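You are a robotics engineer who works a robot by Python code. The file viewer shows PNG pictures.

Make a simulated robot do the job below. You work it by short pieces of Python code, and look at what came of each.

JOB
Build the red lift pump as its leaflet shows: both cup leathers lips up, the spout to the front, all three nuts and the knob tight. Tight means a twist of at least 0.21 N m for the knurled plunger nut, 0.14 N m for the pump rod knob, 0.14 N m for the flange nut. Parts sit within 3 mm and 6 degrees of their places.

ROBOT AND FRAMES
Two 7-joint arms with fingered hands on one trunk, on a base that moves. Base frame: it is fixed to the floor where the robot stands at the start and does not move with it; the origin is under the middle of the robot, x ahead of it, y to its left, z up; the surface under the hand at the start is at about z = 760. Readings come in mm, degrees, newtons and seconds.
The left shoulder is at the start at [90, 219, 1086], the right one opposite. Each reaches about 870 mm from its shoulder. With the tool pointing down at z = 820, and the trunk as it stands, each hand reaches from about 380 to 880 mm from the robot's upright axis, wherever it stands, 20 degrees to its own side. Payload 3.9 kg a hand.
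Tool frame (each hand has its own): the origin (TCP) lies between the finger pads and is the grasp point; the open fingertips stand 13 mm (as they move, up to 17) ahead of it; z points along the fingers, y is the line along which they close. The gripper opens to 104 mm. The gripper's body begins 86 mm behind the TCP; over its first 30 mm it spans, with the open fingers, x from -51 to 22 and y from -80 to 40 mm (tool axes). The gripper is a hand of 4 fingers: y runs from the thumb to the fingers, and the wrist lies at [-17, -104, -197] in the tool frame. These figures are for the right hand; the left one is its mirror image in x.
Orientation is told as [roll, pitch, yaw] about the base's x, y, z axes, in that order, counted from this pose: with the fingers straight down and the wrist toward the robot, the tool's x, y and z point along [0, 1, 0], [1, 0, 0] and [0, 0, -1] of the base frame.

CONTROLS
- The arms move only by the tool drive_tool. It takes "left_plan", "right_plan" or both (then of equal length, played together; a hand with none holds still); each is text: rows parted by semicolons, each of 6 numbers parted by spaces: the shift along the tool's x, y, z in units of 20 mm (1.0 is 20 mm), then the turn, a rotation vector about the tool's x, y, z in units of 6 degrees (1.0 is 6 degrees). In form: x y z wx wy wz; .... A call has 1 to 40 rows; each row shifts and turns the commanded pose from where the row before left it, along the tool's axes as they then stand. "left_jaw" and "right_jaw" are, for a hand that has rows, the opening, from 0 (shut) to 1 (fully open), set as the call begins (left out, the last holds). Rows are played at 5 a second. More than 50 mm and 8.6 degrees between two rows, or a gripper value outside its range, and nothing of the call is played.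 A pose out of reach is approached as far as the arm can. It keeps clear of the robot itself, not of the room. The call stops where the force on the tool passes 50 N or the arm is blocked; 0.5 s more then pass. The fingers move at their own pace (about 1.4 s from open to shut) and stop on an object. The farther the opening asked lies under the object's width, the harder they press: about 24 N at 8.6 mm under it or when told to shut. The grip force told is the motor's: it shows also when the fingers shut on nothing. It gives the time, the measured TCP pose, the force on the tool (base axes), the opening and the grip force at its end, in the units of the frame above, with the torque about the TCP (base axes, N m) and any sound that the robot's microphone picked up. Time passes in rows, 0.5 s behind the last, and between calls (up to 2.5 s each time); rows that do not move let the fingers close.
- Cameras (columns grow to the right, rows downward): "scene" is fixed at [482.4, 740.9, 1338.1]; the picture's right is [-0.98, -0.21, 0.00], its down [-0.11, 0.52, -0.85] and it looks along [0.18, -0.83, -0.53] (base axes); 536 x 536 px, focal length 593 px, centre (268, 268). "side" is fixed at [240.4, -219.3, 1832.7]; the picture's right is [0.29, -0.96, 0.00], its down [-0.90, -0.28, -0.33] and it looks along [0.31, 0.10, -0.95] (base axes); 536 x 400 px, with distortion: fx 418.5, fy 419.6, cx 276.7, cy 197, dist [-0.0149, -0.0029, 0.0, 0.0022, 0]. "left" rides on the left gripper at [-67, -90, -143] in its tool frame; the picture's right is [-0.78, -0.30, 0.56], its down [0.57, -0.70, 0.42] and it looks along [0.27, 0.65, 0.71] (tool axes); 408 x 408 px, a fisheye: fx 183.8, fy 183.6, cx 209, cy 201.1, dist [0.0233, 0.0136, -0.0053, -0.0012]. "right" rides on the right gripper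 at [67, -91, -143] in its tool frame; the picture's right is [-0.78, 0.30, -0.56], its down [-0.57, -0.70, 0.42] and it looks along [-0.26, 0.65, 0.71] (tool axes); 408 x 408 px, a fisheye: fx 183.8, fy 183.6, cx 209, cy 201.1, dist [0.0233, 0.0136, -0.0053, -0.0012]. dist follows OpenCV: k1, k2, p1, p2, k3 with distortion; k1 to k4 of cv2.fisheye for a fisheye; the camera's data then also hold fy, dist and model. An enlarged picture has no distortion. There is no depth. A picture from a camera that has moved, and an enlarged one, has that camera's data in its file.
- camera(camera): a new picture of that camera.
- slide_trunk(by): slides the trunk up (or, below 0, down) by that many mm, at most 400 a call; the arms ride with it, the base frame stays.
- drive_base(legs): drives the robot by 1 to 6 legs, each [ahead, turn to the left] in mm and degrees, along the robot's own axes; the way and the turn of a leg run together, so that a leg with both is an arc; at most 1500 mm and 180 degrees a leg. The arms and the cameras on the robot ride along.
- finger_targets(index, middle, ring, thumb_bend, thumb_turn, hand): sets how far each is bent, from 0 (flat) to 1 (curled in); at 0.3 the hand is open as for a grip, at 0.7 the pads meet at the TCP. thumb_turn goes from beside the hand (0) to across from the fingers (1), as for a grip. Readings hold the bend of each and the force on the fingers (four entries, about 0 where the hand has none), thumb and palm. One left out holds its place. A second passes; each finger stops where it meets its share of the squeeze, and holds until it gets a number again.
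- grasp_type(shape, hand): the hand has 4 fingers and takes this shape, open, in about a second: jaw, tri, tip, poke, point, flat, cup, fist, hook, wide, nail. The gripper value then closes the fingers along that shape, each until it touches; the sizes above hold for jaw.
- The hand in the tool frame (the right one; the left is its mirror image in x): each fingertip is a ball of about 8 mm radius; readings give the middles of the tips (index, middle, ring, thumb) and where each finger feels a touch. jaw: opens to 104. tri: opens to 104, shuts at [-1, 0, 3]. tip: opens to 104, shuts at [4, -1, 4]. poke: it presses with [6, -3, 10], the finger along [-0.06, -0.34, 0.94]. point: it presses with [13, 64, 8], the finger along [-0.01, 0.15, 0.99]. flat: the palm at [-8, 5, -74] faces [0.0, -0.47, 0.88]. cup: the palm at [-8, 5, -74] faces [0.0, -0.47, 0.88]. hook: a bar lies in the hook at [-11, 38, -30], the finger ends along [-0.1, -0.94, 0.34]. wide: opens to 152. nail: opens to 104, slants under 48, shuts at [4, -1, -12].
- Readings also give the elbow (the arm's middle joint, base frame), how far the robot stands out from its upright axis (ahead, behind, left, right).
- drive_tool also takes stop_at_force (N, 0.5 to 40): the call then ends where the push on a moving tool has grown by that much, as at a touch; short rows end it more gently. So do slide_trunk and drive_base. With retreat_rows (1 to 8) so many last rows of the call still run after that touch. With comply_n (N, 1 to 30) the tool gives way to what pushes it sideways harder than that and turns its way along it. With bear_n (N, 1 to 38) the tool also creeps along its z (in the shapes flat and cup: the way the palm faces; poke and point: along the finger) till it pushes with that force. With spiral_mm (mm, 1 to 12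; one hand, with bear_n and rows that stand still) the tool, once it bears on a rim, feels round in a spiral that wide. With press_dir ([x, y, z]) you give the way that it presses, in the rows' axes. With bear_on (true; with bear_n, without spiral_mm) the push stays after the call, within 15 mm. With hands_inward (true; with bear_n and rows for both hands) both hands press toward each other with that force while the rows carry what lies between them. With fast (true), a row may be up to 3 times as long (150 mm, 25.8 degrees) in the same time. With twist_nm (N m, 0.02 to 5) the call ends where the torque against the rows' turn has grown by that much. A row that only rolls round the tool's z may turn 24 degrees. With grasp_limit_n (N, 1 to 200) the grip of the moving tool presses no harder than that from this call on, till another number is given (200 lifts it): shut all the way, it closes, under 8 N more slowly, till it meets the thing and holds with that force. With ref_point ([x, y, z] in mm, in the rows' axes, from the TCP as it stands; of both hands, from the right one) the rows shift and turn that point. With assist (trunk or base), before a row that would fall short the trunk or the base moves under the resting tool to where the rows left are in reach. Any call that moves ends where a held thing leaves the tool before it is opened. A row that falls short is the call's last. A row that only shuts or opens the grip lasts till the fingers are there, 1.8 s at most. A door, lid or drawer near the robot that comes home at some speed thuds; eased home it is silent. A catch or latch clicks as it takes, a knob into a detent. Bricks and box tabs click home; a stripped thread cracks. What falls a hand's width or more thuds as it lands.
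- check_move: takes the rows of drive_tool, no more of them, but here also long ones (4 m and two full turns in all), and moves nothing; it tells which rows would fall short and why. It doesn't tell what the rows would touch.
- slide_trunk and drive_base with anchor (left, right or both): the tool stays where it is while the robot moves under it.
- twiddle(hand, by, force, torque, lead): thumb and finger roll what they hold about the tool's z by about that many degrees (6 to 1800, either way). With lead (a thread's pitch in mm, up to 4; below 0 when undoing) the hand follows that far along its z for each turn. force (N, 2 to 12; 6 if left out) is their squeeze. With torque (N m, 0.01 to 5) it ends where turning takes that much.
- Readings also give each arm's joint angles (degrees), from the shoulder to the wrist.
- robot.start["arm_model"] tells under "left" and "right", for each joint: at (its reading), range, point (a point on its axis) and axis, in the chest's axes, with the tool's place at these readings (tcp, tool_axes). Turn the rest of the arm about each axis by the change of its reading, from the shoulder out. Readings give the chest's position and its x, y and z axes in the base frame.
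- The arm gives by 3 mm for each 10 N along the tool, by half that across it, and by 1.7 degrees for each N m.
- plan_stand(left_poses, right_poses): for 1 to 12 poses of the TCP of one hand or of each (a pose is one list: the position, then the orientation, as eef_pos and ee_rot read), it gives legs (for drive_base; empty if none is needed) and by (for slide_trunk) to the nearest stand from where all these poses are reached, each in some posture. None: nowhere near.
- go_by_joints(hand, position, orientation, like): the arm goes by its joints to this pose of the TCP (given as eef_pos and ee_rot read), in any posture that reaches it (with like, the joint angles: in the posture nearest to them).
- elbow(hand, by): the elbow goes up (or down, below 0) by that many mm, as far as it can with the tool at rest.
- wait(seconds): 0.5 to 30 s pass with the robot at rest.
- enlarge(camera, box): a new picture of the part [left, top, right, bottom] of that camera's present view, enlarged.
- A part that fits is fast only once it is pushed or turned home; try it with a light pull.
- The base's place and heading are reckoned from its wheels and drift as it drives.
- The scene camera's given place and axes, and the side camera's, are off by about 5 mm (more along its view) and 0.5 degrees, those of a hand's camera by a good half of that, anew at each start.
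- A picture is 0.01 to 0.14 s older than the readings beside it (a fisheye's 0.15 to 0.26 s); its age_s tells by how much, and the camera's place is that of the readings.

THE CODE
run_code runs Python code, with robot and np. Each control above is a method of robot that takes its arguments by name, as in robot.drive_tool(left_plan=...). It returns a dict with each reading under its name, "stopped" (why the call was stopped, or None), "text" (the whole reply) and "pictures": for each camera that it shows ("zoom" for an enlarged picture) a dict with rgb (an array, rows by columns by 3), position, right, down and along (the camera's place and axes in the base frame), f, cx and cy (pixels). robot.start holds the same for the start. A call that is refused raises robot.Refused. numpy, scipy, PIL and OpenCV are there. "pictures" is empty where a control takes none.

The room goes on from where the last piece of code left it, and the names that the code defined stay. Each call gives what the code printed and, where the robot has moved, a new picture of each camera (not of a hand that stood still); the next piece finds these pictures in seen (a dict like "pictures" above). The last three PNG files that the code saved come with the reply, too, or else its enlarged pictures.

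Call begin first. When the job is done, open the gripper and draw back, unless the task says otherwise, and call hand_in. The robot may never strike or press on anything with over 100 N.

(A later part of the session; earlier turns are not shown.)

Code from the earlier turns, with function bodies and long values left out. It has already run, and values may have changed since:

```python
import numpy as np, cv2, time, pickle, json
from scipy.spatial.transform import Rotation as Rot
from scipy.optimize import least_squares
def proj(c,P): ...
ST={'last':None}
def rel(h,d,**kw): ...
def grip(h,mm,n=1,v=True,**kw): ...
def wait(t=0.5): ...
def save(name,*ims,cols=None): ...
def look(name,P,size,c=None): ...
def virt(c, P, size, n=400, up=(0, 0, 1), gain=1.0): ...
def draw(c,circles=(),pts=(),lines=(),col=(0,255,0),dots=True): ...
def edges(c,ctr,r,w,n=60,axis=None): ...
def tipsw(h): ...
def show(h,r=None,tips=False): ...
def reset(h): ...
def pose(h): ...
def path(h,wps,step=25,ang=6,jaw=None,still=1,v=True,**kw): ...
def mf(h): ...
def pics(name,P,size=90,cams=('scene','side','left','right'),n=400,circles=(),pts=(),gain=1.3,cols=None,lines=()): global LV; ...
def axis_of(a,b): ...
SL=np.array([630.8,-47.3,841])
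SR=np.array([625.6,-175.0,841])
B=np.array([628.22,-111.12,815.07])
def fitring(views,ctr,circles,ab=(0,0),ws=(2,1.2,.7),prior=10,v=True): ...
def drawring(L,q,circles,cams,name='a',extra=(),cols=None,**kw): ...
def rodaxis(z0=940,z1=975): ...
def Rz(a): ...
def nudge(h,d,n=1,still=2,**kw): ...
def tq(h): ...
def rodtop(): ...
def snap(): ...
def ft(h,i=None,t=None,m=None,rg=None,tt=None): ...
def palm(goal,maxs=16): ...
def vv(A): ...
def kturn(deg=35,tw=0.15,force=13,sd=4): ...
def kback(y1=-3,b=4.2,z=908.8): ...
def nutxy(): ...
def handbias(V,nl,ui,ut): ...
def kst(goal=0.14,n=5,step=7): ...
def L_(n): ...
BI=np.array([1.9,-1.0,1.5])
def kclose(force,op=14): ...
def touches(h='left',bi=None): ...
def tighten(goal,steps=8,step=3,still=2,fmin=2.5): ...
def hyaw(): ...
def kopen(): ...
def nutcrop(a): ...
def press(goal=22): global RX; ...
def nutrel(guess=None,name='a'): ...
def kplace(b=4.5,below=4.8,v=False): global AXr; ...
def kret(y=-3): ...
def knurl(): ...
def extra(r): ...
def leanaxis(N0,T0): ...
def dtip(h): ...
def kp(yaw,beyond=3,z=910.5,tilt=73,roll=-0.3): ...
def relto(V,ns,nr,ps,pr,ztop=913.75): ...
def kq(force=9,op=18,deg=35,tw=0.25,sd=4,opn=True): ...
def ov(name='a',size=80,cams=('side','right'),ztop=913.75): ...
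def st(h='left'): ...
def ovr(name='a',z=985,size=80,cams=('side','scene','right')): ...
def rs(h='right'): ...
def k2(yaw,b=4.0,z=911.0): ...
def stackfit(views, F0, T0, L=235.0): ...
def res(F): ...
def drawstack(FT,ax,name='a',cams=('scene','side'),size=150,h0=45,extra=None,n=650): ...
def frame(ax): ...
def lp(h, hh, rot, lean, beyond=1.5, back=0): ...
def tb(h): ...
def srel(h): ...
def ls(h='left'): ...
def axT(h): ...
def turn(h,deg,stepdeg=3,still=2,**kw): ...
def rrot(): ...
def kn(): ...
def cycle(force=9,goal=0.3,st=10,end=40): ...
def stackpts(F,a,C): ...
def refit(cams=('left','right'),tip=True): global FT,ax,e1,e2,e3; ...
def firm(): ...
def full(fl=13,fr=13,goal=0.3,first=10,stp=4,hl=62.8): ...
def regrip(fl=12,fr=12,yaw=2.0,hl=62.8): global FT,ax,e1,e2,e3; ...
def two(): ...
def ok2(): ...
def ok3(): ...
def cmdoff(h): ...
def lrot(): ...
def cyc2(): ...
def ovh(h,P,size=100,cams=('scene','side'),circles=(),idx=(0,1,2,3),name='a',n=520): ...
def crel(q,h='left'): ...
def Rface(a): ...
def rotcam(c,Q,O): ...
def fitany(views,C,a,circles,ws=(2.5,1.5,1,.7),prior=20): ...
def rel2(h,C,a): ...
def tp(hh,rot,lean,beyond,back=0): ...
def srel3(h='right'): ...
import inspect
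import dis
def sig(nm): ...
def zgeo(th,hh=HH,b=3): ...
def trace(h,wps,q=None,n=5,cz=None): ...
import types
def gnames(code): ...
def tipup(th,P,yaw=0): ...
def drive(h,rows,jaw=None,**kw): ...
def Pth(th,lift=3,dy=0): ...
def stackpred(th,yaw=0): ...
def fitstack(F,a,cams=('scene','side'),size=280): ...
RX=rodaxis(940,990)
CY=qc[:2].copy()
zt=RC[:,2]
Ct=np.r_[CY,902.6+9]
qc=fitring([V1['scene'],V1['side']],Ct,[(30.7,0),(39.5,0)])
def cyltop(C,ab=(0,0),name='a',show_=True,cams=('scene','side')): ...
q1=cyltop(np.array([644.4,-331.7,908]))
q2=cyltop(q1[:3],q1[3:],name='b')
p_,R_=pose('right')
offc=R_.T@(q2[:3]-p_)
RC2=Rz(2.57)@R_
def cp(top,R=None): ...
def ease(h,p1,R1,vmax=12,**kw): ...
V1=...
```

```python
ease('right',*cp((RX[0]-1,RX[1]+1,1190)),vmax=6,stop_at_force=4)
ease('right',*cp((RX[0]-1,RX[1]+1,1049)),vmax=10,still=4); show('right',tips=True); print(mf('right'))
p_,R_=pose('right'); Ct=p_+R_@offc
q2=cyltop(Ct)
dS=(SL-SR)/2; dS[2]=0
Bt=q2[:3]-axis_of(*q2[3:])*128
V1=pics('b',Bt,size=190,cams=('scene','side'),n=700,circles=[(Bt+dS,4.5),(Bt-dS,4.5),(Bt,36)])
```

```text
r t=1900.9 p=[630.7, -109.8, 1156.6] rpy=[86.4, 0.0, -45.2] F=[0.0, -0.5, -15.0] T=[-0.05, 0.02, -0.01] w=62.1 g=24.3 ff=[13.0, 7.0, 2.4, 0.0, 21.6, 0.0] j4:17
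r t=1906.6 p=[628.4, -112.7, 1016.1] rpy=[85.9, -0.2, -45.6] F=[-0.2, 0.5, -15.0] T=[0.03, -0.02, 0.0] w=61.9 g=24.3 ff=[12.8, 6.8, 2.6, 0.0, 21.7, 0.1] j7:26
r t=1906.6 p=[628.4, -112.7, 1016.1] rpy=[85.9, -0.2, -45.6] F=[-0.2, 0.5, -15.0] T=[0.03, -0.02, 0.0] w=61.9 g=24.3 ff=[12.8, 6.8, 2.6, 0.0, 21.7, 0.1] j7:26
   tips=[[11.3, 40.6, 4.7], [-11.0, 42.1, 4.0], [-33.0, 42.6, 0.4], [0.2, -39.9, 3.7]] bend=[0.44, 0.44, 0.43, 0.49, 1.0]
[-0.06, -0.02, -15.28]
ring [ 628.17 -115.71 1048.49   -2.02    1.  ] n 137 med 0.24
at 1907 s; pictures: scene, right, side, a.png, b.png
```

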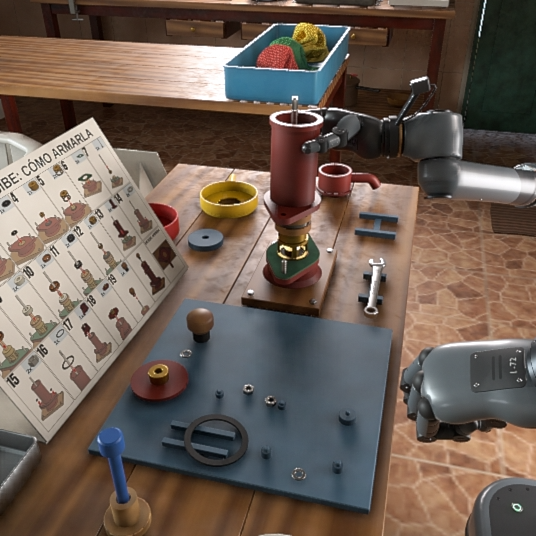

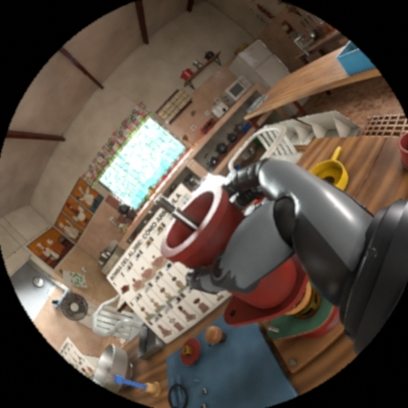

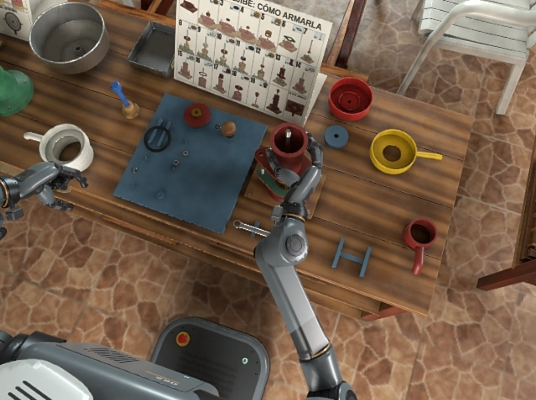

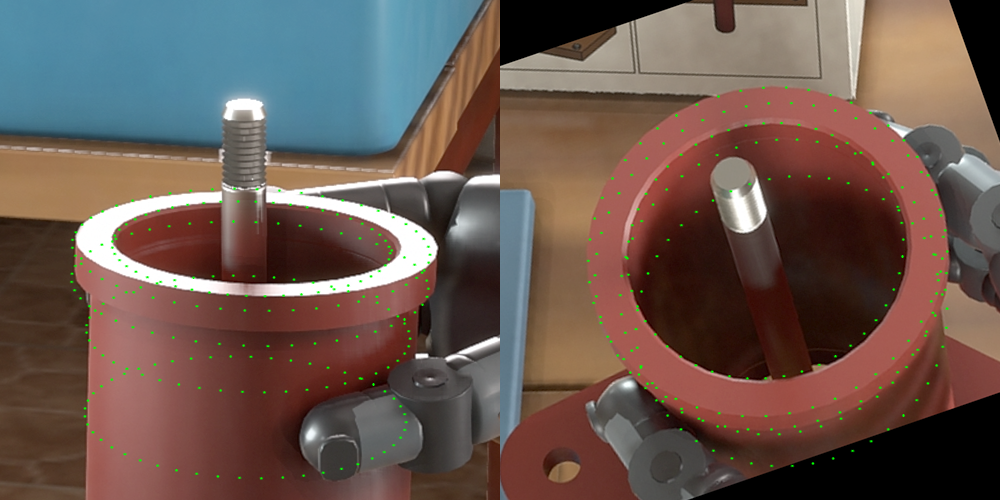

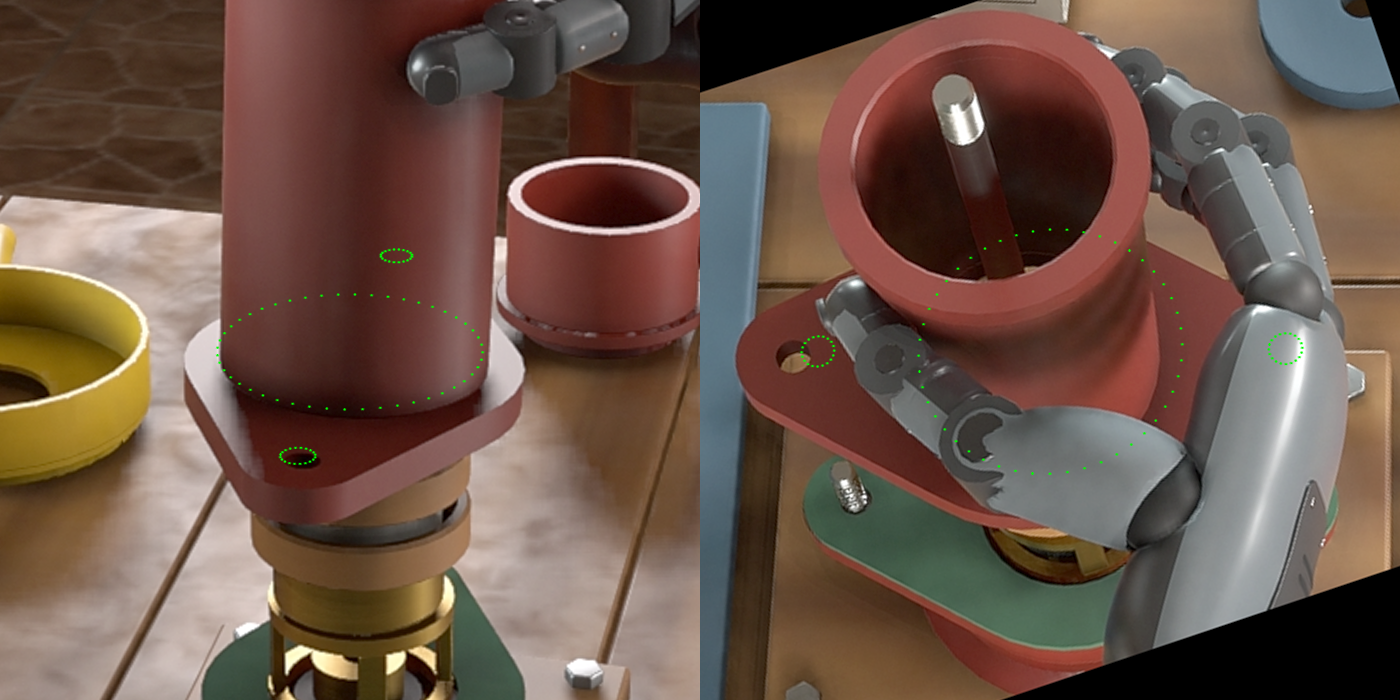

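```python
def circ(r,h,n=60,c=(0,0)):
    t=np.linspace(0,2*np.pi,n,endpoint=False); return np.c_[c[0]+r*np.cos(t),c[1]+r*np.sin(t),np.full(n,h)],np.c_[-np.sin(t),np.cos(t),0*t]
def flange_outline(h,r0=46,r1=16,d=64,n=140):
    from scipy.spatial import ConvexHull
    P=np.vstack([circ(r0,0,200)[0],circ(r1,0,100,(0,d))[0],circ(r1,0,100,(0,-d))[0]])[:,:2]; Hh=P[ConvexHull(P).vertices]; Hh=np.vstack([Hh,Hh[:1]])
    s=np.r_[0,np.cumsum(np.linalg.norm(np.diff(Hh,axis=0),axis=1))]; u=np.linspace(0,s[-1],n,endpoint=False)
    f=lambda u: np.c_[np.interp(u%s[-1],s,Hh[:,0]),np.interp(u%s[-1],s,Hh[:,1])]
    T=f(u+.5)-f(u-.5); T/=np.linalg.norm(T,axis=1)[:,None]
    return np.c_[f(u),np.full(n,h)],np.c_[T,np.zeros(n)]
def silh(r,h0,h1,C,n=20):
    D=np.linalg.norm(C[:2]); v=C[:2]/D; w=np.array([-v[1],v[0]]); s=r/D; P=[]
    for sg in (1,-1):
        nn=s*v+sg*np.sqrt(1-s*s)*w; P.append(np.c_[np.tile(r*nn,(n,1)),np.linspace(h0,h1,n)])
    P=np.vstack(P); return P,np.tile([0,0,1.],(len(P),1))
def hidden(P,C,r,h0,h1):
    t=np.linspace(0.002,0.35,120)[:,None,None]; X=P[None]+t*(C-P)[None]
    return ((np.linalg.norm(X[...,:2],axis=2)<r-.3)&(X[...,2]>h0)&(X[...,2]<h1)).any(0)
def near_side(P,T,C):
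    N=np.c_[T[:,1],-T[:,0]]; m=((C-P)[:,:2]*N).sum(1)>0; return P[m],T[m]
CYL=dict(ht=-128.2,hb=-137.1,r0=46,r1=16,rb=36,ro=39.5,ri=31.3)
def cylmodel(C):
    m=CYL; L=[circ(m['ro'],0),circ(m['ri'],0),silh(m['rb'],-12,m['ht']+3,C)]
    for P,T in [flange_outline(m['ht'],m['r0'],m['r1']),near_side(*flange_outline(m['hb'],m['r0'],m['r1']),C),circ(4.5,m['ht'],24,(0,64)),circ(4.5,m['ht'],24,(0,-64))]:
        k=~hidden(P,C,m['rb'],m['ht'],0)&~hidden(P,C,m['ro'],-8,0); L.append((P[k],T[k]))
    return np.vstack([l[0] for l in L]),np.vstack([l[1] for l in L])
def modelfit(model,views,c,R,ws=(5,3,2,1.2,.8),v=True,free=(1,1,1,1,1,1)):
    c=np.array(c,float); R=R.copy(); free=np.array(free,float)
    for w in ws:
        obs_=[]
        for V in views:
            P,T=model(R.T@(V['position']-c)); W=c+P@R.T; u=proj(V,W); tt=proj(V,W+0.2*T@R.T)-u; tt/=np.linalg.norm(tt,axis=1)[:,None]+1e-9; nn=np.c_[-tt[:,1],tt[:,0]]
            pxmm=V['f']/np.linalg.norm(c-V['position']); I=np.sqrt(V['rgb'].astype(np.float32)); I=cv2.GaussianBlur(I,(0,0),max(.8,pxmm*.25))
            s=np.linspace(-w,w,41)*pxmm; U=(u[:,None]+s[None,:,None]*nn[:,None]-.5).astype(np.float32)
            f=lambda U: cv2.remap(I,U[...,0],U[...,1],cv2.INTER_LINEAR,borderMode=cv2.BORDER_REPLICATE)
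            dn=(nn[:,None]*.35*pxmm).astype(np.float32); g=np.linalg.norm(f(U+dn)-f(U-dn),axis=2)
            k=(np.sqrt(g)*np.exp(-.5*(s/pxmm/w/1.2)**2)).argmax(1); st_=g[np.arange(len(k)),k]; H_,W_=I.shape[:2]
            ok=(k>0)&(k<40)&(st_>.15)&(u[:,0]>3)&(u[:,0]<W_-3)&(u[:,1]>3)&(u[:,1]<H_-3)
            obs_.append((V,P[ok],(u+s[k][:,None]*nn)[ok],nn[ok],np.minimum(st_[ok]/.7,1),pxmm))
        def res(x):
            x=x*free; Q=Rot.from_rotvec(np.radians(x[3:])).as_matrix()@R
            return np.concatenate([((proj(V,c+x[:3]+P@Q.T)-uu)*nn).sum(1)/pm*wt for V,P,uu,nn,wt,pm in obs_])
        x=least_squares(lambda x:np.r_[res(x),x*.02],np.zeros(6),loss='cauchy',f_scale=max(.25,w/5)).x*free; rr=res(x)
        c=c+x[:3]; R=Rot.from_rotvec(np.radians(x[3:])).as_matrix()@R
    if v: print('fit c',c.round(2),'tilt(dx,dy deg)',np.degrees(R[:2,2]).round(2),'yaw',round(np.degrees(np.arctan2(R[1,0],R[0,0])),2),'n',len(rr),'med',np.median(np.abs(rr)).round(2))
    return c,R
def modeldraw(model,views,c,R,P0,size,name='a',n=700,circles=()):
    ims=[]
    for V in views:
        v=virt(V,P0,size,n,gain=1.4); im=draw(v,list(circles)); im=np.array(im).copy()
        P,T=model(R.T@(V['position']-c))
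        for u in proj(v,c+P@R.T): cv2.circle(im,(int(u[0]),int(u[1])),1,(0,255,0),-1)
        ims.append(im)
    save(name,*ims)
def cylfit(c,R,name='a',cams=('scene','side'),ws=(5,3,2,1.2,.8),circles=()):
    M=c-R[:,2]*75; Vs=[look(k,M,215) for k in cams]
    c,R=modelfit(cylmodel,Vs,c,R,ws); 
    print('   bottom',(c+R[:,2]*CYL['hb']).round(2),'holeL',(c+R@[0,64,CYL['hb']]).round(2),'holeR',(c+R@[0,-64,CYL['hb']]).round(2))
    modeldraw(cylmodel,Vs,c,R,M,215,name,circles=circles); return c,R
Rk=Rot.from_rotvec([np.radians(1),0,0]).as_matrix()@Rz(-2.3)
ck,Rk=cylfit(q2[:3],Rk)
```

```text
fit c [ 628.01 -116.3  1048.31] tilt(dx,dy deg) [-1.11 -2.14] yaw -2.38 n 603 med 0.14
   bottom [ 630.66 -111.18  911.33] holeL [633.27 -47.28 913.77] holeR [ 628.05 -175.08  908.9 ]
at 1907 s; pictures: a.png
```

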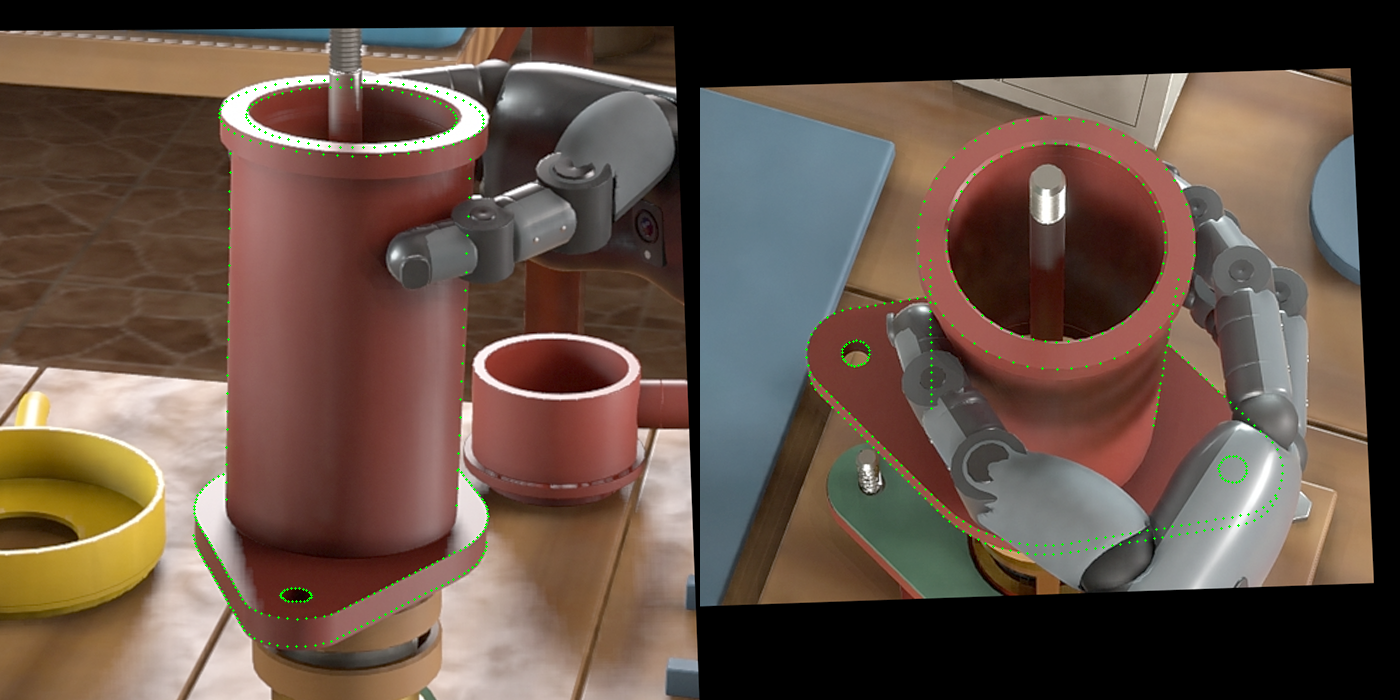

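```python
def place(h,c,R,c1,R1,g=1):
    p,Rh_=pose(h); Q=Rot.from_rotvec(g*Rot.from_matrix(R1@R.T).as_rotvec()).as_matrix()
    return np.array(c1,float)+Q@(p-c),Q@Rh_
def track(h,c,R,before):
    p,Rh_=pose(h); Q=Rh_@before[1].T; return p+Q@(c-before[0]),Q@R
YB=Rz(-2.33)
bf=pose('right'); pn,Rn=place('right',ck,Rk,(RX[0],RX[1],904+137.1),YB)
ease('right',pn,Rn,vmax=3,still=5); print(mf('right'))
ck,Rk=cylfit(*track('right',ck,Rk,bf))
```

```text
r t=1908.9 p=[628.9, -110.4, 1008.5] rpy=[83.9, -0.9, -45.6] F=[0.0, 0.0, -14.4] T=[-0.01, 0.01, 0.03] w=61.9 g=24.4 ff=[12.9, 6.8, 2.6, 0.1, 21.6, 0.0] j4:26
[0.04, -0.15, -15.4]
fit c [ 628.98 -113.32 1040.64] tilt(dx,dy deg) [-0.17 -0.51] yaw -2.31 n 607 med 0.15
   bottom [ 629.39 -112.11  903.55] holeL [631.98 -48.17 904.12] holeR [ 626.81 -176.06  902.98]
at 1909 s; pictures: scene, right, side, a.png
```

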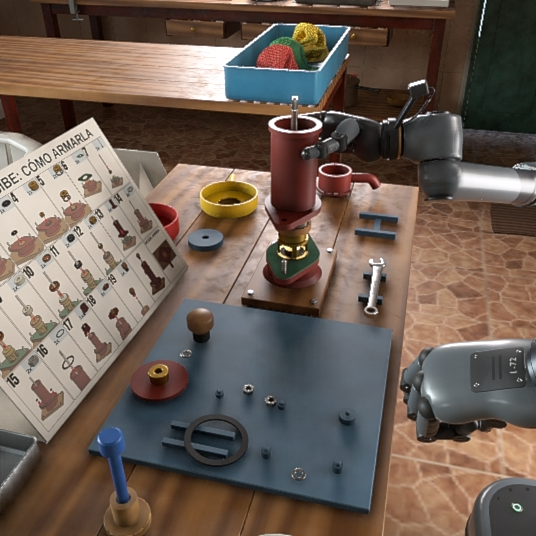

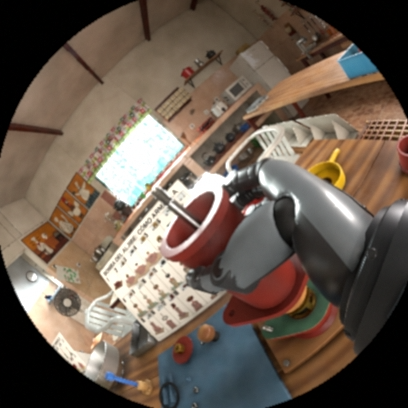

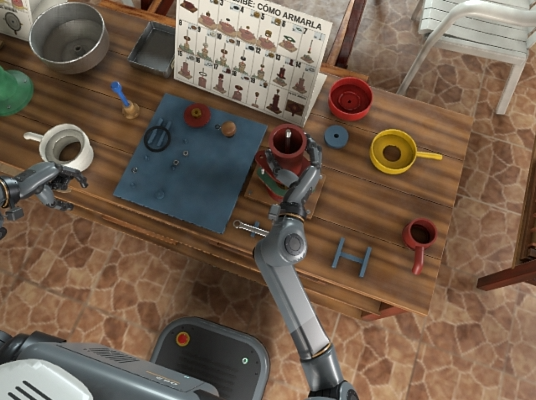

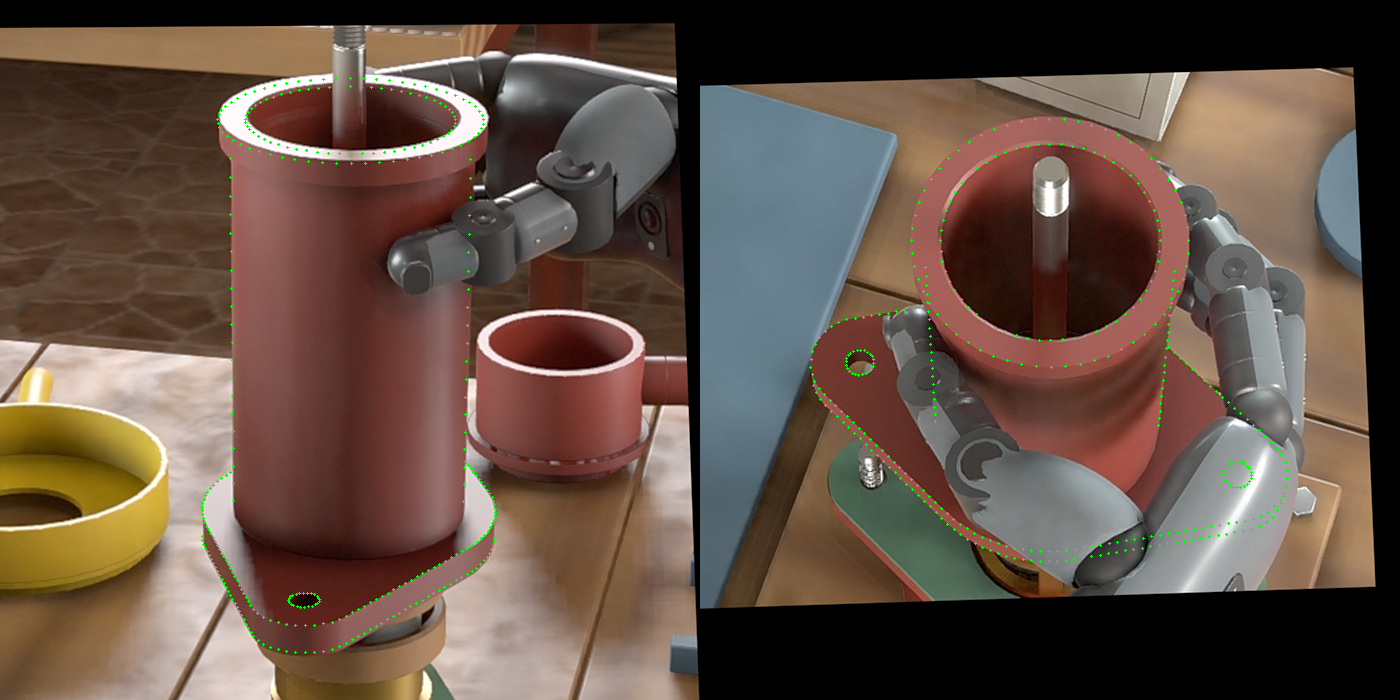

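```python
bf=pose('right'); pn,Rn=place('right',ck,Rk,(RX[0],RX[1]+.1,901+137.1),YB)
path('right',[(pn,Rn),(pn+[0,0,-12],Rn)],step=1.5,still=3,stop_at_force=4); print(mf('right'))
ck,Rk=cylfit(*track('right',ck,Rk,bf)); print(rodaxis(1050,1060))
```

```text
>> stopped in row 7 (right hand): the force on the tool changed by as much as was asked; the commanded pose now lies on the row's line, as far along as the tool got
r t=1910.8 p=[628.2, -109.5, 1002.3] rpy=[83.6, -1.1, -45.6] F=[-0.6, -0.3, -14.0] T=[0.07, 0.03, -0.01] w=55.4 g=24.2 ff=[14.0, 7.7, 2.5, 0.0, 23.9, 0.1] j4:27 STOP=stopped in row 7 (right hand): the force on the tool changed by as much as was asked; the commanded pose now lies on the row's line, as far along as the tool got
[0.04, -0.15, -15.4]
fit c [ 626.81 -115.   1028.31] tilt(dx,dy deg) [-1.48 -0.6 ] yaw -0.84 n 621 med 0.14
   bottom [ 630.36 -113.57  891.26] holeL [631.29 -49.58 891.95] holeR [ 629.44 -177.56  890.57]
axis [ 629.39 -113.29] [0.05 0.35]
[ 629.39 -113.29]
at 1911 s; pictures: scene, right, side, a.png
```

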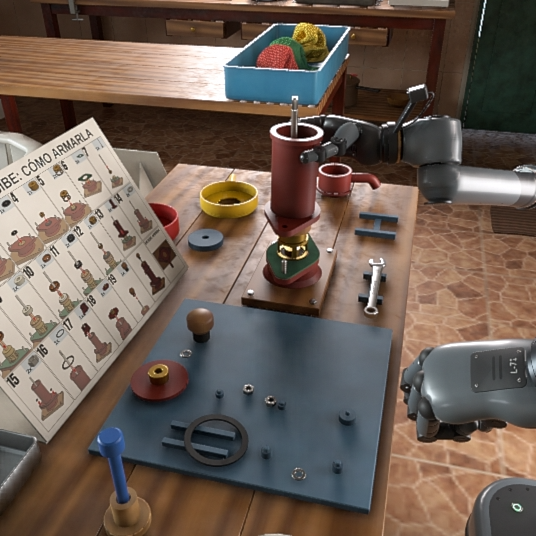

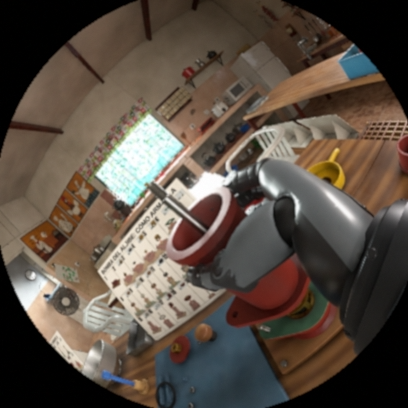

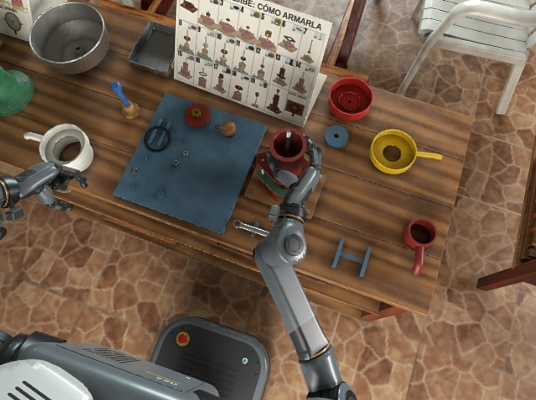

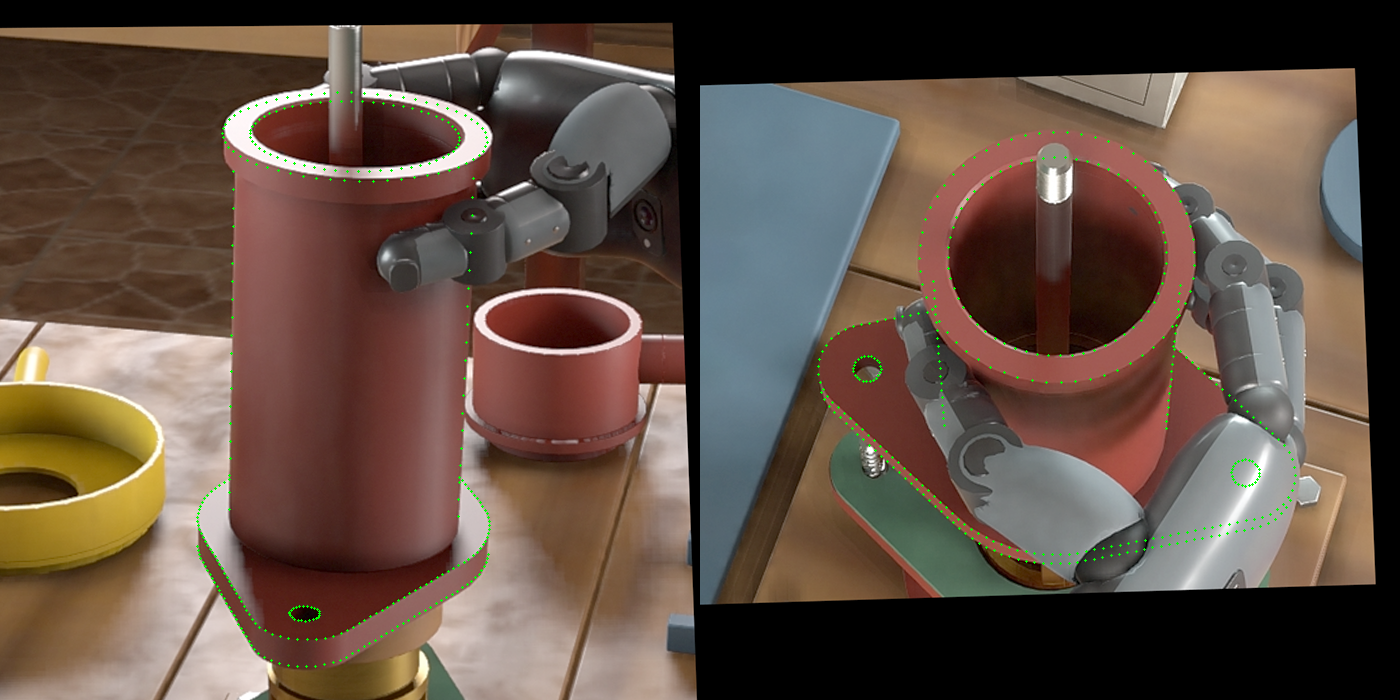

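```python
show('right',tips=True); print(ST['last'].get('right_touch'),cmdoff('right'))
T_=tipsw('right')+BI-ck; T_=T_@Rk; print(np.c_[np.linalg.norm(T_[:,:2],axis=1),np.degrees(np.arctan2(T_[:,1],T_[:,0])),T_[:,2]].round(1))
print(ST['last']['text'][-900:])
```

```text
r t=1910.8 p=[628.2, -109.5, 1002.3] rpy=[83.6, -1.1, -45.6] F=[-0.6, -0.3, -14.0] T=[0.07, 0.03, -0.01] w=55.4 g=24.2 ff=[14.0, 7.7, 2.5, 0.0, 23.9, 0.1] j4:27 STOP=stopped in row 7 (right hand): the force on the tool changed by as much as was asked; the commanded pose now lies on the row's line, as far along as the tool got
   tips=[[10.3, 37.6, 3.3], [-11.5, 40.4, 3.1], [-32.8, 42.1, 0.2], [0.1, -37.1, 2.1]] bend=[0.46, 0.46, 0.44, 0.52, 1.0]
[[9.5, 35.4, 3.7], [-10.6, 37.3, 3.3], [-33.0, 38.5, -0.8], [-0.2, -33.9, 0.2]] [ 2.  -0.7 -0.3]
[[ 37.6 -30.  -14.6]
 [ 39.8 -35.6 -36.1]
 [ 41.2 -44.  -56.8]
 [ 38.9 125.  -25.1]]
right_bend: [0.46, 0.46, 0.44, 0.52, 1.0]
right_finger forces: [14.0, 7.7, 2.5, 0.0, 23.9, 0.1]
right_fingertips: [[10.3, 37.6, 3.3], [-11.5, 40.4, 3.1], [-32.8, 42.1, 0.2], [0.1, -37.1, 2.1]]
right_touch: [[9.5, 35.4, 3.7], [-10.6, 37.3, 3.3], [-33.0, 38.5, -0.8], [-0.2, -33.9, 0.2]]
right_joint angles: [10.5, 31.5, -30.2, 116.9, -29.1, -41.3, 144.2]
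right_elbow: [149.3, -359.1, 883.5]
right joints allow a turn about the tool's z of: [120.0, -30.0]
trunk travel left (down, up): [-580.0, 360.0]
robot x, y, heading: [-0.8, -0.3, -0.2]
stands out: [671.0, 235.0, 560.0, 435.0]
chest position: [3.7, -1.4, 1127.2]
chest axes: [[1.0, -0.0017, -0.0019], [0.0017, 1.0, 0.0002], [0.0019, -0.0003, 1.0]]
stops so far: 2, the hardest at 79 N
stopped in row 7 (right hand): the force on the tool changed by as much as was asked; the commanded pose now lies on the row's line, as far along as the tool got
at 1911 s; pictures: scene, side
```

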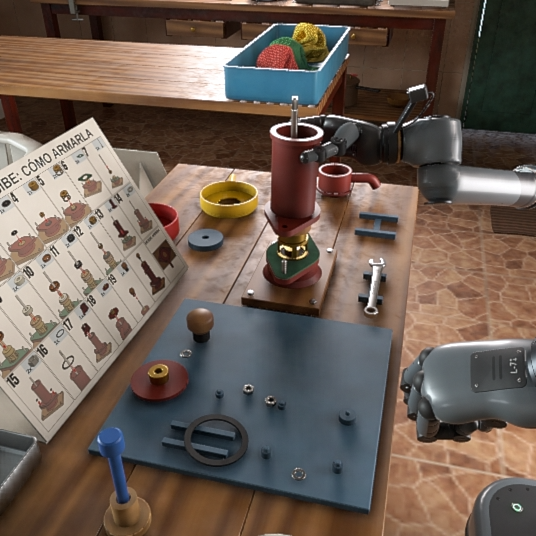

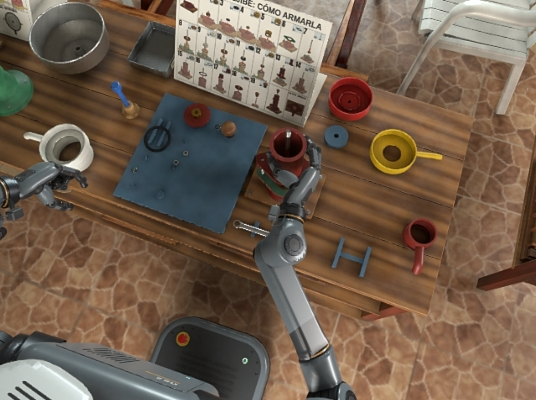

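```python
nudge('right',(0,0,-0.5),still=1); reset('right')
bf=pose('right'); ck0=ck+[0,0,-.5]
pa,Ra=place('right',ck0,Rk,(RX[0],RX[1],886+137.1),YB)
pb,Rb=place('right',ck0,Rk,(RX[0]-.3,RX[1]+.3,866+137.1),YB)
pc_,Rc_=place('right',ck0,Rk,(B[0],B[1],850+137.1),YB)
r=path('right',[(pa,Ra),(pb,Rb),(pc_,Rc_)],step=2.5,still=3,stop_at_force=7); print(mf('right'))
ck,Rk=cylfit(*track('right',ck0,Rk,bf),circles=[(SL,4),(SR,4)]); print(rodaxis(1020,1060),SL,SR)
```

```text
r t=1917.4 p=[630.3, -106.8, 961.5] rpy=[81.7, -0.3, -47.1] F=[-0.5, -2.1, -16.9] T=[0.05, 0.03, -0.01] w=56.4 g=17.1 ff=[11.9, 6.0, 2.0, 0.1, 17.4, 0.0] j7:26
[-0.34, -1.22, -15.7]
fit c [ 627.22 -110.94  984.7 ] tilt(dx,dy deg) [-1.19  0.7 ] yaw -1.79 n 647 med 0.19
   bottom [ 630.06 -112.62  847.64] holeL [632.08 -48.65 846.9 ] holeR [ 628.04 -176.58  848.38]
Traceback (most recent call last):
  File "code341", line 7, in <module>
    ck,Rk=cylfit(*track('right',ck0,Rk,bf),circles=[(SL,4),(SR,4)]); print(rodaxis(1020,1060),SL,SR)
          ~~~~~~^^^^^^^^^^^^^^^^^^^^^^^^^^^^^^^^^^^^^^^^^^^^^^^^^^^
  File "code337", line 58, in cylfit
    modeldraw(cylmodel,Vs,c,R,M,215,name,circles=circles); return c,R
    ~~~~~~~~~^^^^^^^^^^^^^^^^^^^^^^^^^^^^^^^^^^^^^^^^^^^^
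  File "code337", line 49, in modeldraw
    v=virt(V,P0,size,n,gain=1.4); im=draw(v,list(circles)); im=np.array(im).copy()
                                     ~~~~^^^^^^^^^^^^^^^^^
  File "code337", line 2, in circ
    t=np.linspace(0,2*np.pi,n,endpoint=False); return np.c_[c[0]+r*np.cos(t),c[1]+r*np.sin(t),np.full(n,h)],np.c_[-np.sin(t),np.cos(t),0*t]
                                                            ~^^^
TypeError: 'NoneType' object is not subscriptable
at 1917 s; pictures: scene, right, side, 4035_zoom.png, 4037_zoom.png
```

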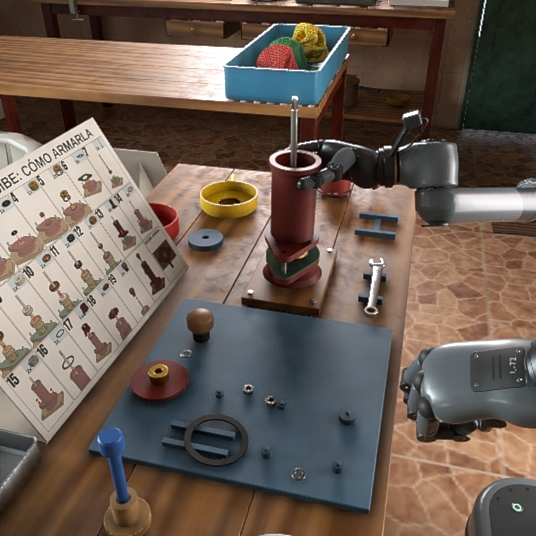

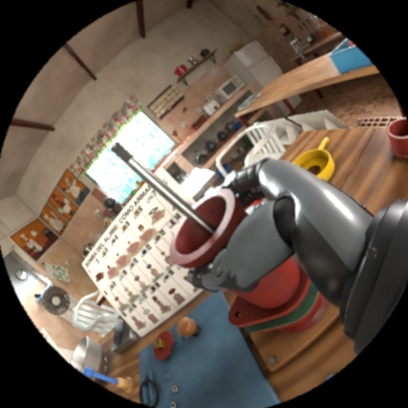

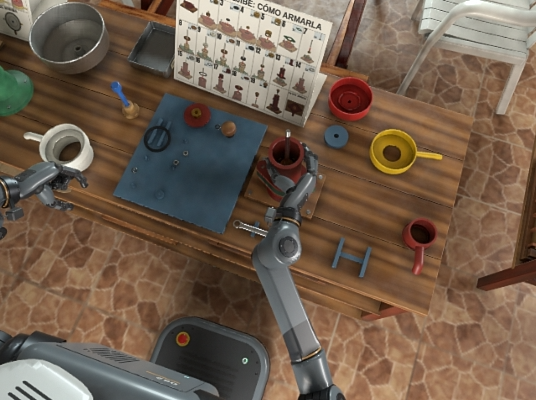

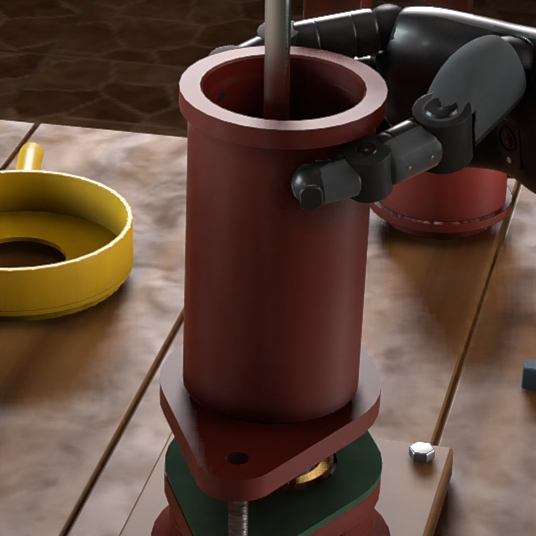

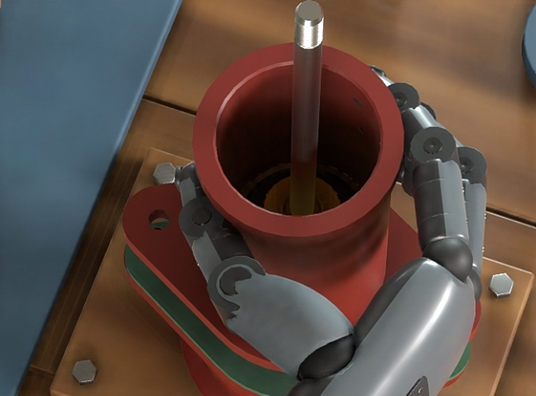

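```python
newn=['circ','near_side','hidden','place','track','ease','silh','trace','sig','cp','cyltop','fitstack','stackpred','zgeo','Pth','tipup','gnames','flange_outline','cylmodel','modelfit','modeldraw','cylfit']
for k_,f_ in list(globals().items()):
    if isinstance(f_,types.FunctionType) and f_.__globals__ is globals() and k_ not in newn:
        u_=gnames(f_.__code__)&set(newn)
        if u_: print(k_,u_)
ins=list(dis.get_instructions(draw))
for i,x in enumerate(ins):
    if x.argval=='circ': print([ (y.opname[:9],y.argval) for y in ins[i:i+26]])
ins=list(dis.get_instructions(edges))
for i,x in enumerate(ins):
    if x.argval=='circ': print([ (y.opname[:9],y.argval) for y in ins[i:i+14]])
import gc
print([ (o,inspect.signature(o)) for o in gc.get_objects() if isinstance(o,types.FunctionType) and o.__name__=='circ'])
```

```text
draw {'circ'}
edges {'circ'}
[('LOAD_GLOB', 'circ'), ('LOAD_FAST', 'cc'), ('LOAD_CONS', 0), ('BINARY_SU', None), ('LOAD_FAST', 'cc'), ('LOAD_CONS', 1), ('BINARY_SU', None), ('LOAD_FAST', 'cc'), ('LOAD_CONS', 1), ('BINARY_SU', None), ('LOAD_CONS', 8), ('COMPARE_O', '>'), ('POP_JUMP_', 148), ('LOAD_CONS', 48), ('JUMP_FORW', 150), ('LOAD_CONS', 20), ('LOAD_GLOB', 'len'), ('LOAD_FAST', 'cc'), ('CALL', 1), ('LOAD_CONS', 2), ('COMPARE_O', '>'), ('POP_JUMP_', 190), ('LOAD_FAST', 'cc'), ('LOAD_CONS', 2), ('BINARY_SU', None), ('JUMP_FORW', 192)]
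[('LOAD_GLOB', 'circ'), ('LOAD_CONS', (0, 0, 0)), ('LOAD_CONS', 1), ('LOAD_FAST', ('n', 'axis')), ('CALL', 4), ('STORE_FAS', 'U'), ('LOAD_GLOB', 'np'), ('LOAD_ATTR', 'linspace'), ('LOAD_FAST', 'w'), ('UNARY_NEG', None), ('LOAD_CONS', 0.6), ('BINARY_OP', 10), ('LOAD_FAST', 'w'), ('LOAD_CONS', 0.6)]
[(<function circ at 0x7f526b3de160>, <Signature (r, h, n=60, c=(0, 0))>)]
at 1917 s; pictures: none, as the robot has not moved
```

```python
_mc=circ
def mcirc(r,h,n=60,c=(0,0)): return _mc(r,h,n,c)
def circ(ctr,r,n=48,axis=None):
    a=np.array([0,0,1.]) if axis is None else np.array(axis,float)/np.linalg.norm(axis)
    u=np.cross([0,1.,0],a) if abs(a[1])<.9 else np.cross(a,[1.,0,0]); u/=np.linalg.norm(u); v=np.cross(a,u)
    t=np.linspace(0,2*np.pi,n,endpoint=False); return np.array(ctr,float)+r*(np.cos(t)[:,None]*u+np.sin(t)[:,None]*v)
exec(inspect.getsource(flange_outline).replace('circ(','mcirc(')); exec(inspect.getsource(cylmodel).replace('circ(','mcirc('))
ck,Rk=cylfit(np.array([627.22,-110.94,984.7]),Rot.from_rotvec(np.radians([-.7,-1.19,0])).as_matrix()@Rz(-1.8),circles=[(SL,4),(SR,4)]); print(rodaxis(1020,1060),SL,SR)
show('right',tips=True)
```

```text
fit c [ 627.19 -111.01  984.66] tilt(dx,dy deg) [-1.18  0.63] yaw -1.75 n 650 med 0.2
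   bottom [ 630.02 -112.53  847.6 ] holeL [631.99 -48.56 846.93] holeR [ 628.05 -176.49  848.27]
axis [ 629.43 -112.92] [-0.05 -0.  ]
[ 629.43 -112.92] [630.8 -47.3 841. ] [ 625.6 -175.   841. ]
r t=1917.4 p=[630.3, -106.8, 961.5] rpy=[81.7, -0.3, -47.1] F=[-0.5, -2.1, -16.9] T=[0.05, 0.03, -0.01] w=56.4 g=17.1 ff=[11.9, 6.0, 2.0, 0.1, 17.4, 0.0] j7:26
   tips=[[10.5, 37.6, 4.1], [-10.9, 38.9, 4.7], [-32.3, 42.0, 0.2], [-1.1, -36.4, 3.1]] bend=[0.47, 0.46, 0.44, 0.5, 1.0]
at 1917 s; pictures: a.png
```

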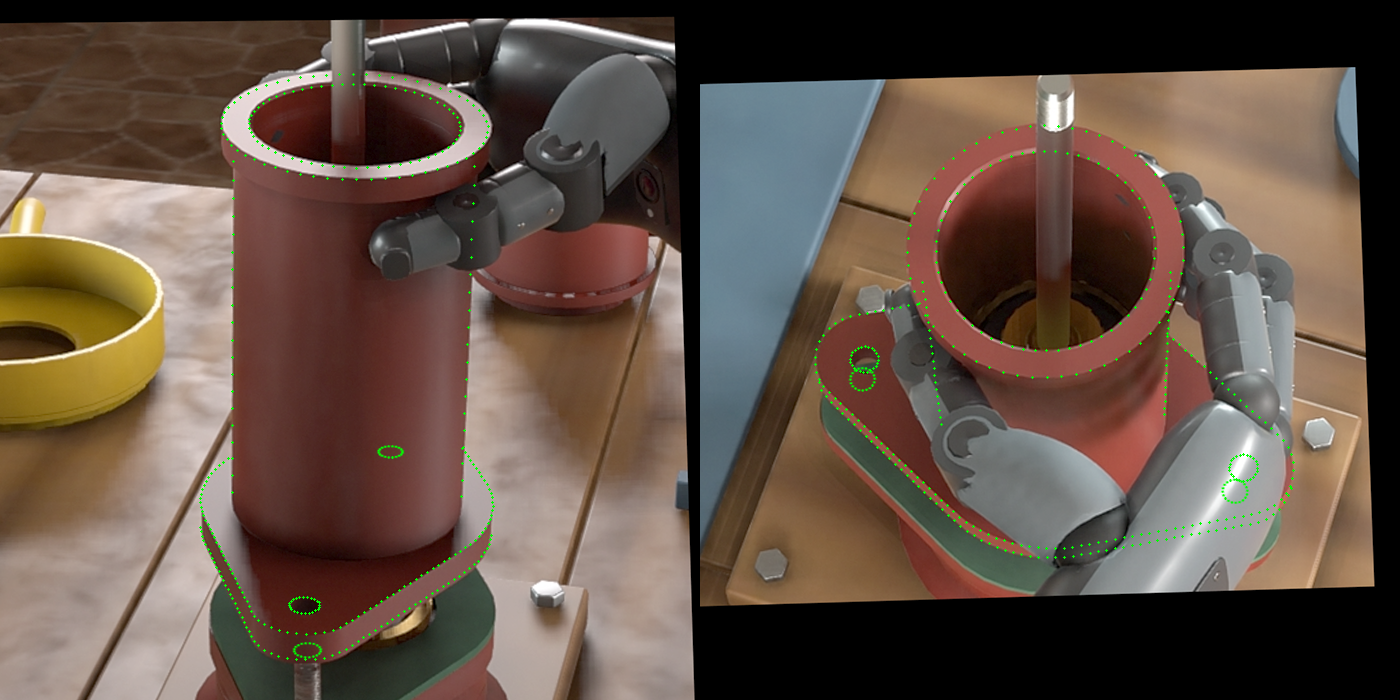

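```python
def swing(h,dxy,lever,yaw=0,shift=(0,0,0),pivot=None,**kw):
    p,R=pose(h); c=p if pivot is None else np.array(pivot)
    d=np.r_[dxy,0]; rv=np.cross([0,0,-1.],d)/lever; Q=Rz(yaw)@Rot.from_rotvec(rv).as_matrix()
    return path(h,[(c+Q@(p-c)+shift,Q@R)],step=2,ang=1,**kw)
bf=pose('right')
swing('right',(-3.4,2.0),116,yaw=-.5,shift=(0,-.5,0),pivot=(ck[0]-BI[0],ck[1]-BI[1],963),still=4); print(mf('right'))
ck,Rk=cylfit(ck,Rk,circles=[(SL,4),(SR,4)]); print(rodaxis(1020,1060),SL,SR)
```

```text
r t=1919.3 p=[630.8, -107.1, 960.1] rpy=[81.2, 1.1, -47.5] F=[1.5, -1.5, -15.1] T=[-0.02, -0.09, 0.0] w=56.4 g=16.9 ff=[10.8, 6.2, 3.0, 0.0, 16.8, 0.1] j7:26
[0.89, -1.55, -15.45]
fit c [ 627.62 -111.8   984.48] tilt(dx,dy deg) [-0.91  0.05] yaw -1.87 n 652 med 0.18
   bottom [ 629.79 -111.91  847.4 ] holeL [631.88 -47.94 847.38] holeR [ 627.7  -175.87  847.41]
axis [ 629.43 -112.92] [-0.05 -0.  ]
[ 629.43 -112.92] [630.8 -47.3 841. ] [ 625.6 -175.   841. ]
at 1919 s; pictures: scene, side, a.png
```

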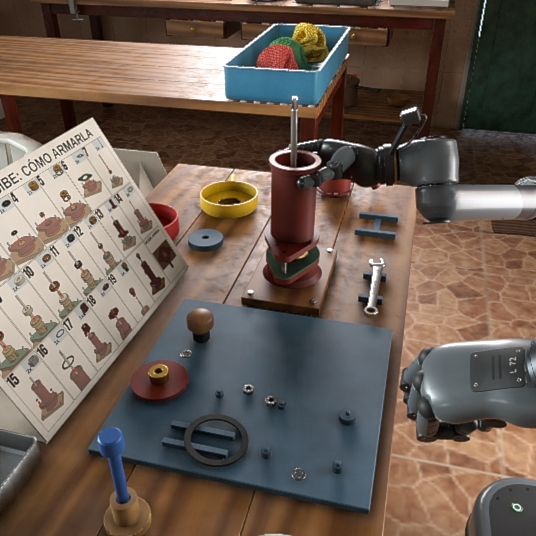

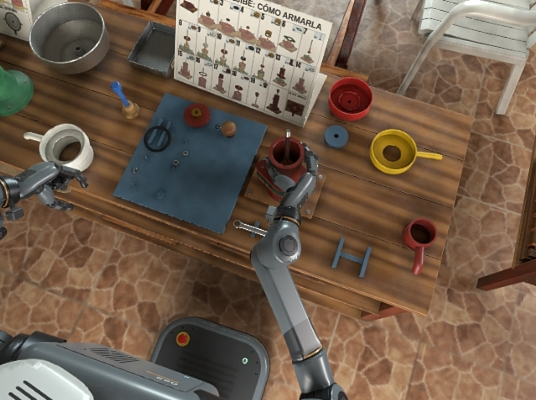

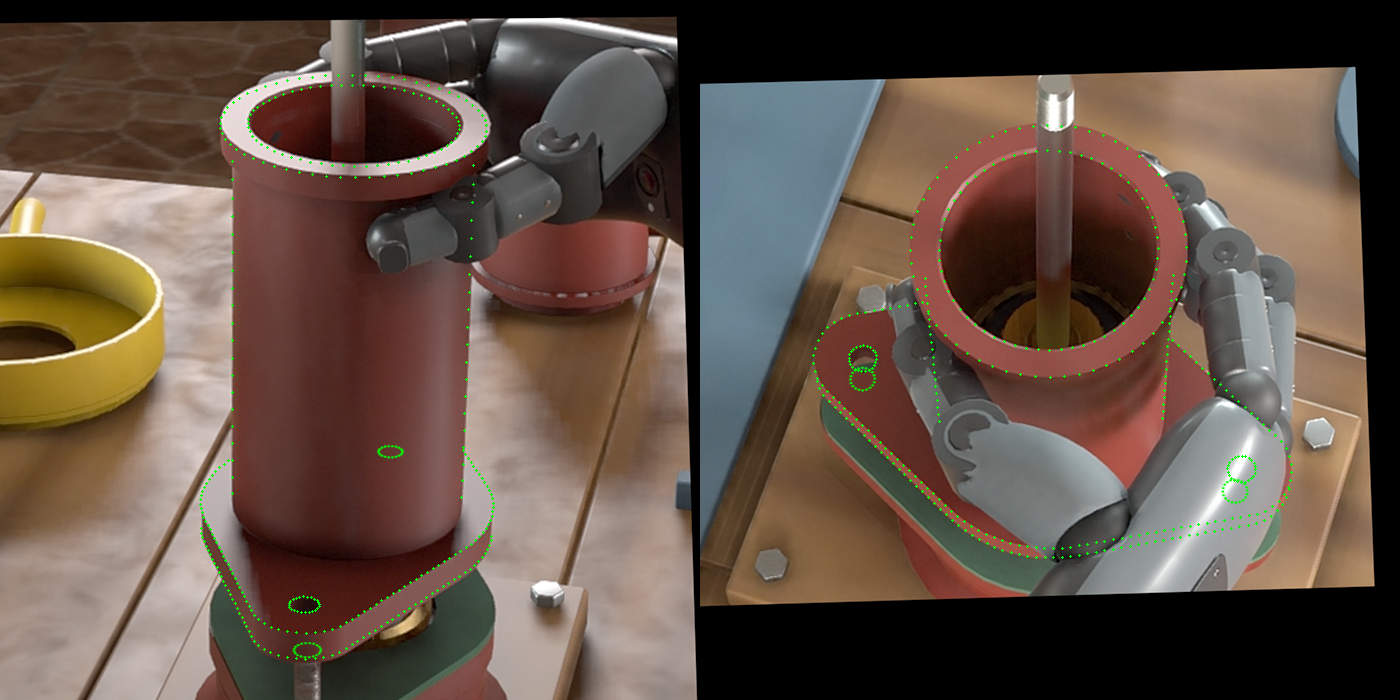

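```python
swing('right',(-5,1.6),116,yaw=-.8,shift=(0.5,0,-1),pivot=(ck[0]-BI[0],ck[1]-BI[1],963),still=4); print(mf('right'))
ck,Rk=cylfit(ck,Rk,circles=[(SL,4),(SR,4)]); print(rodaxis(1020,1060),SL,SR)
```

```text
r t=1921.2 p=[630.7, -107.2, 960.8] rpy=[79.8, 3.2, -48.4] F=[1.1, -1.5, -15.4] T=[-0.03, -0.08, -0.02] w=56.0 g=17.4 ff=[11.4, 6.5, 2.8, 0.1, 17.0, 0.0] j7:28
[0.61, -1.2, -14.99]
fit c [ 628.15 -112.04  982.1 ] tilt(dx,dy deg) [ 0.02 -0.48] yaw -2.21 n 655 med 0.17
   bottom [ 628.11 -110.89  845.01] holeL [630.57 -46.94 845.54] holeR [ 625.64 -174.84  844.47]
axis [ 628.89 -112.13] [ 0.35 -0.9 ]
[ 628.89 -112.13] [630.8 -47.3 841. ] [ 625.6 -175.   841. ]
at 1921 s; pictures: scene, side, a.png
```

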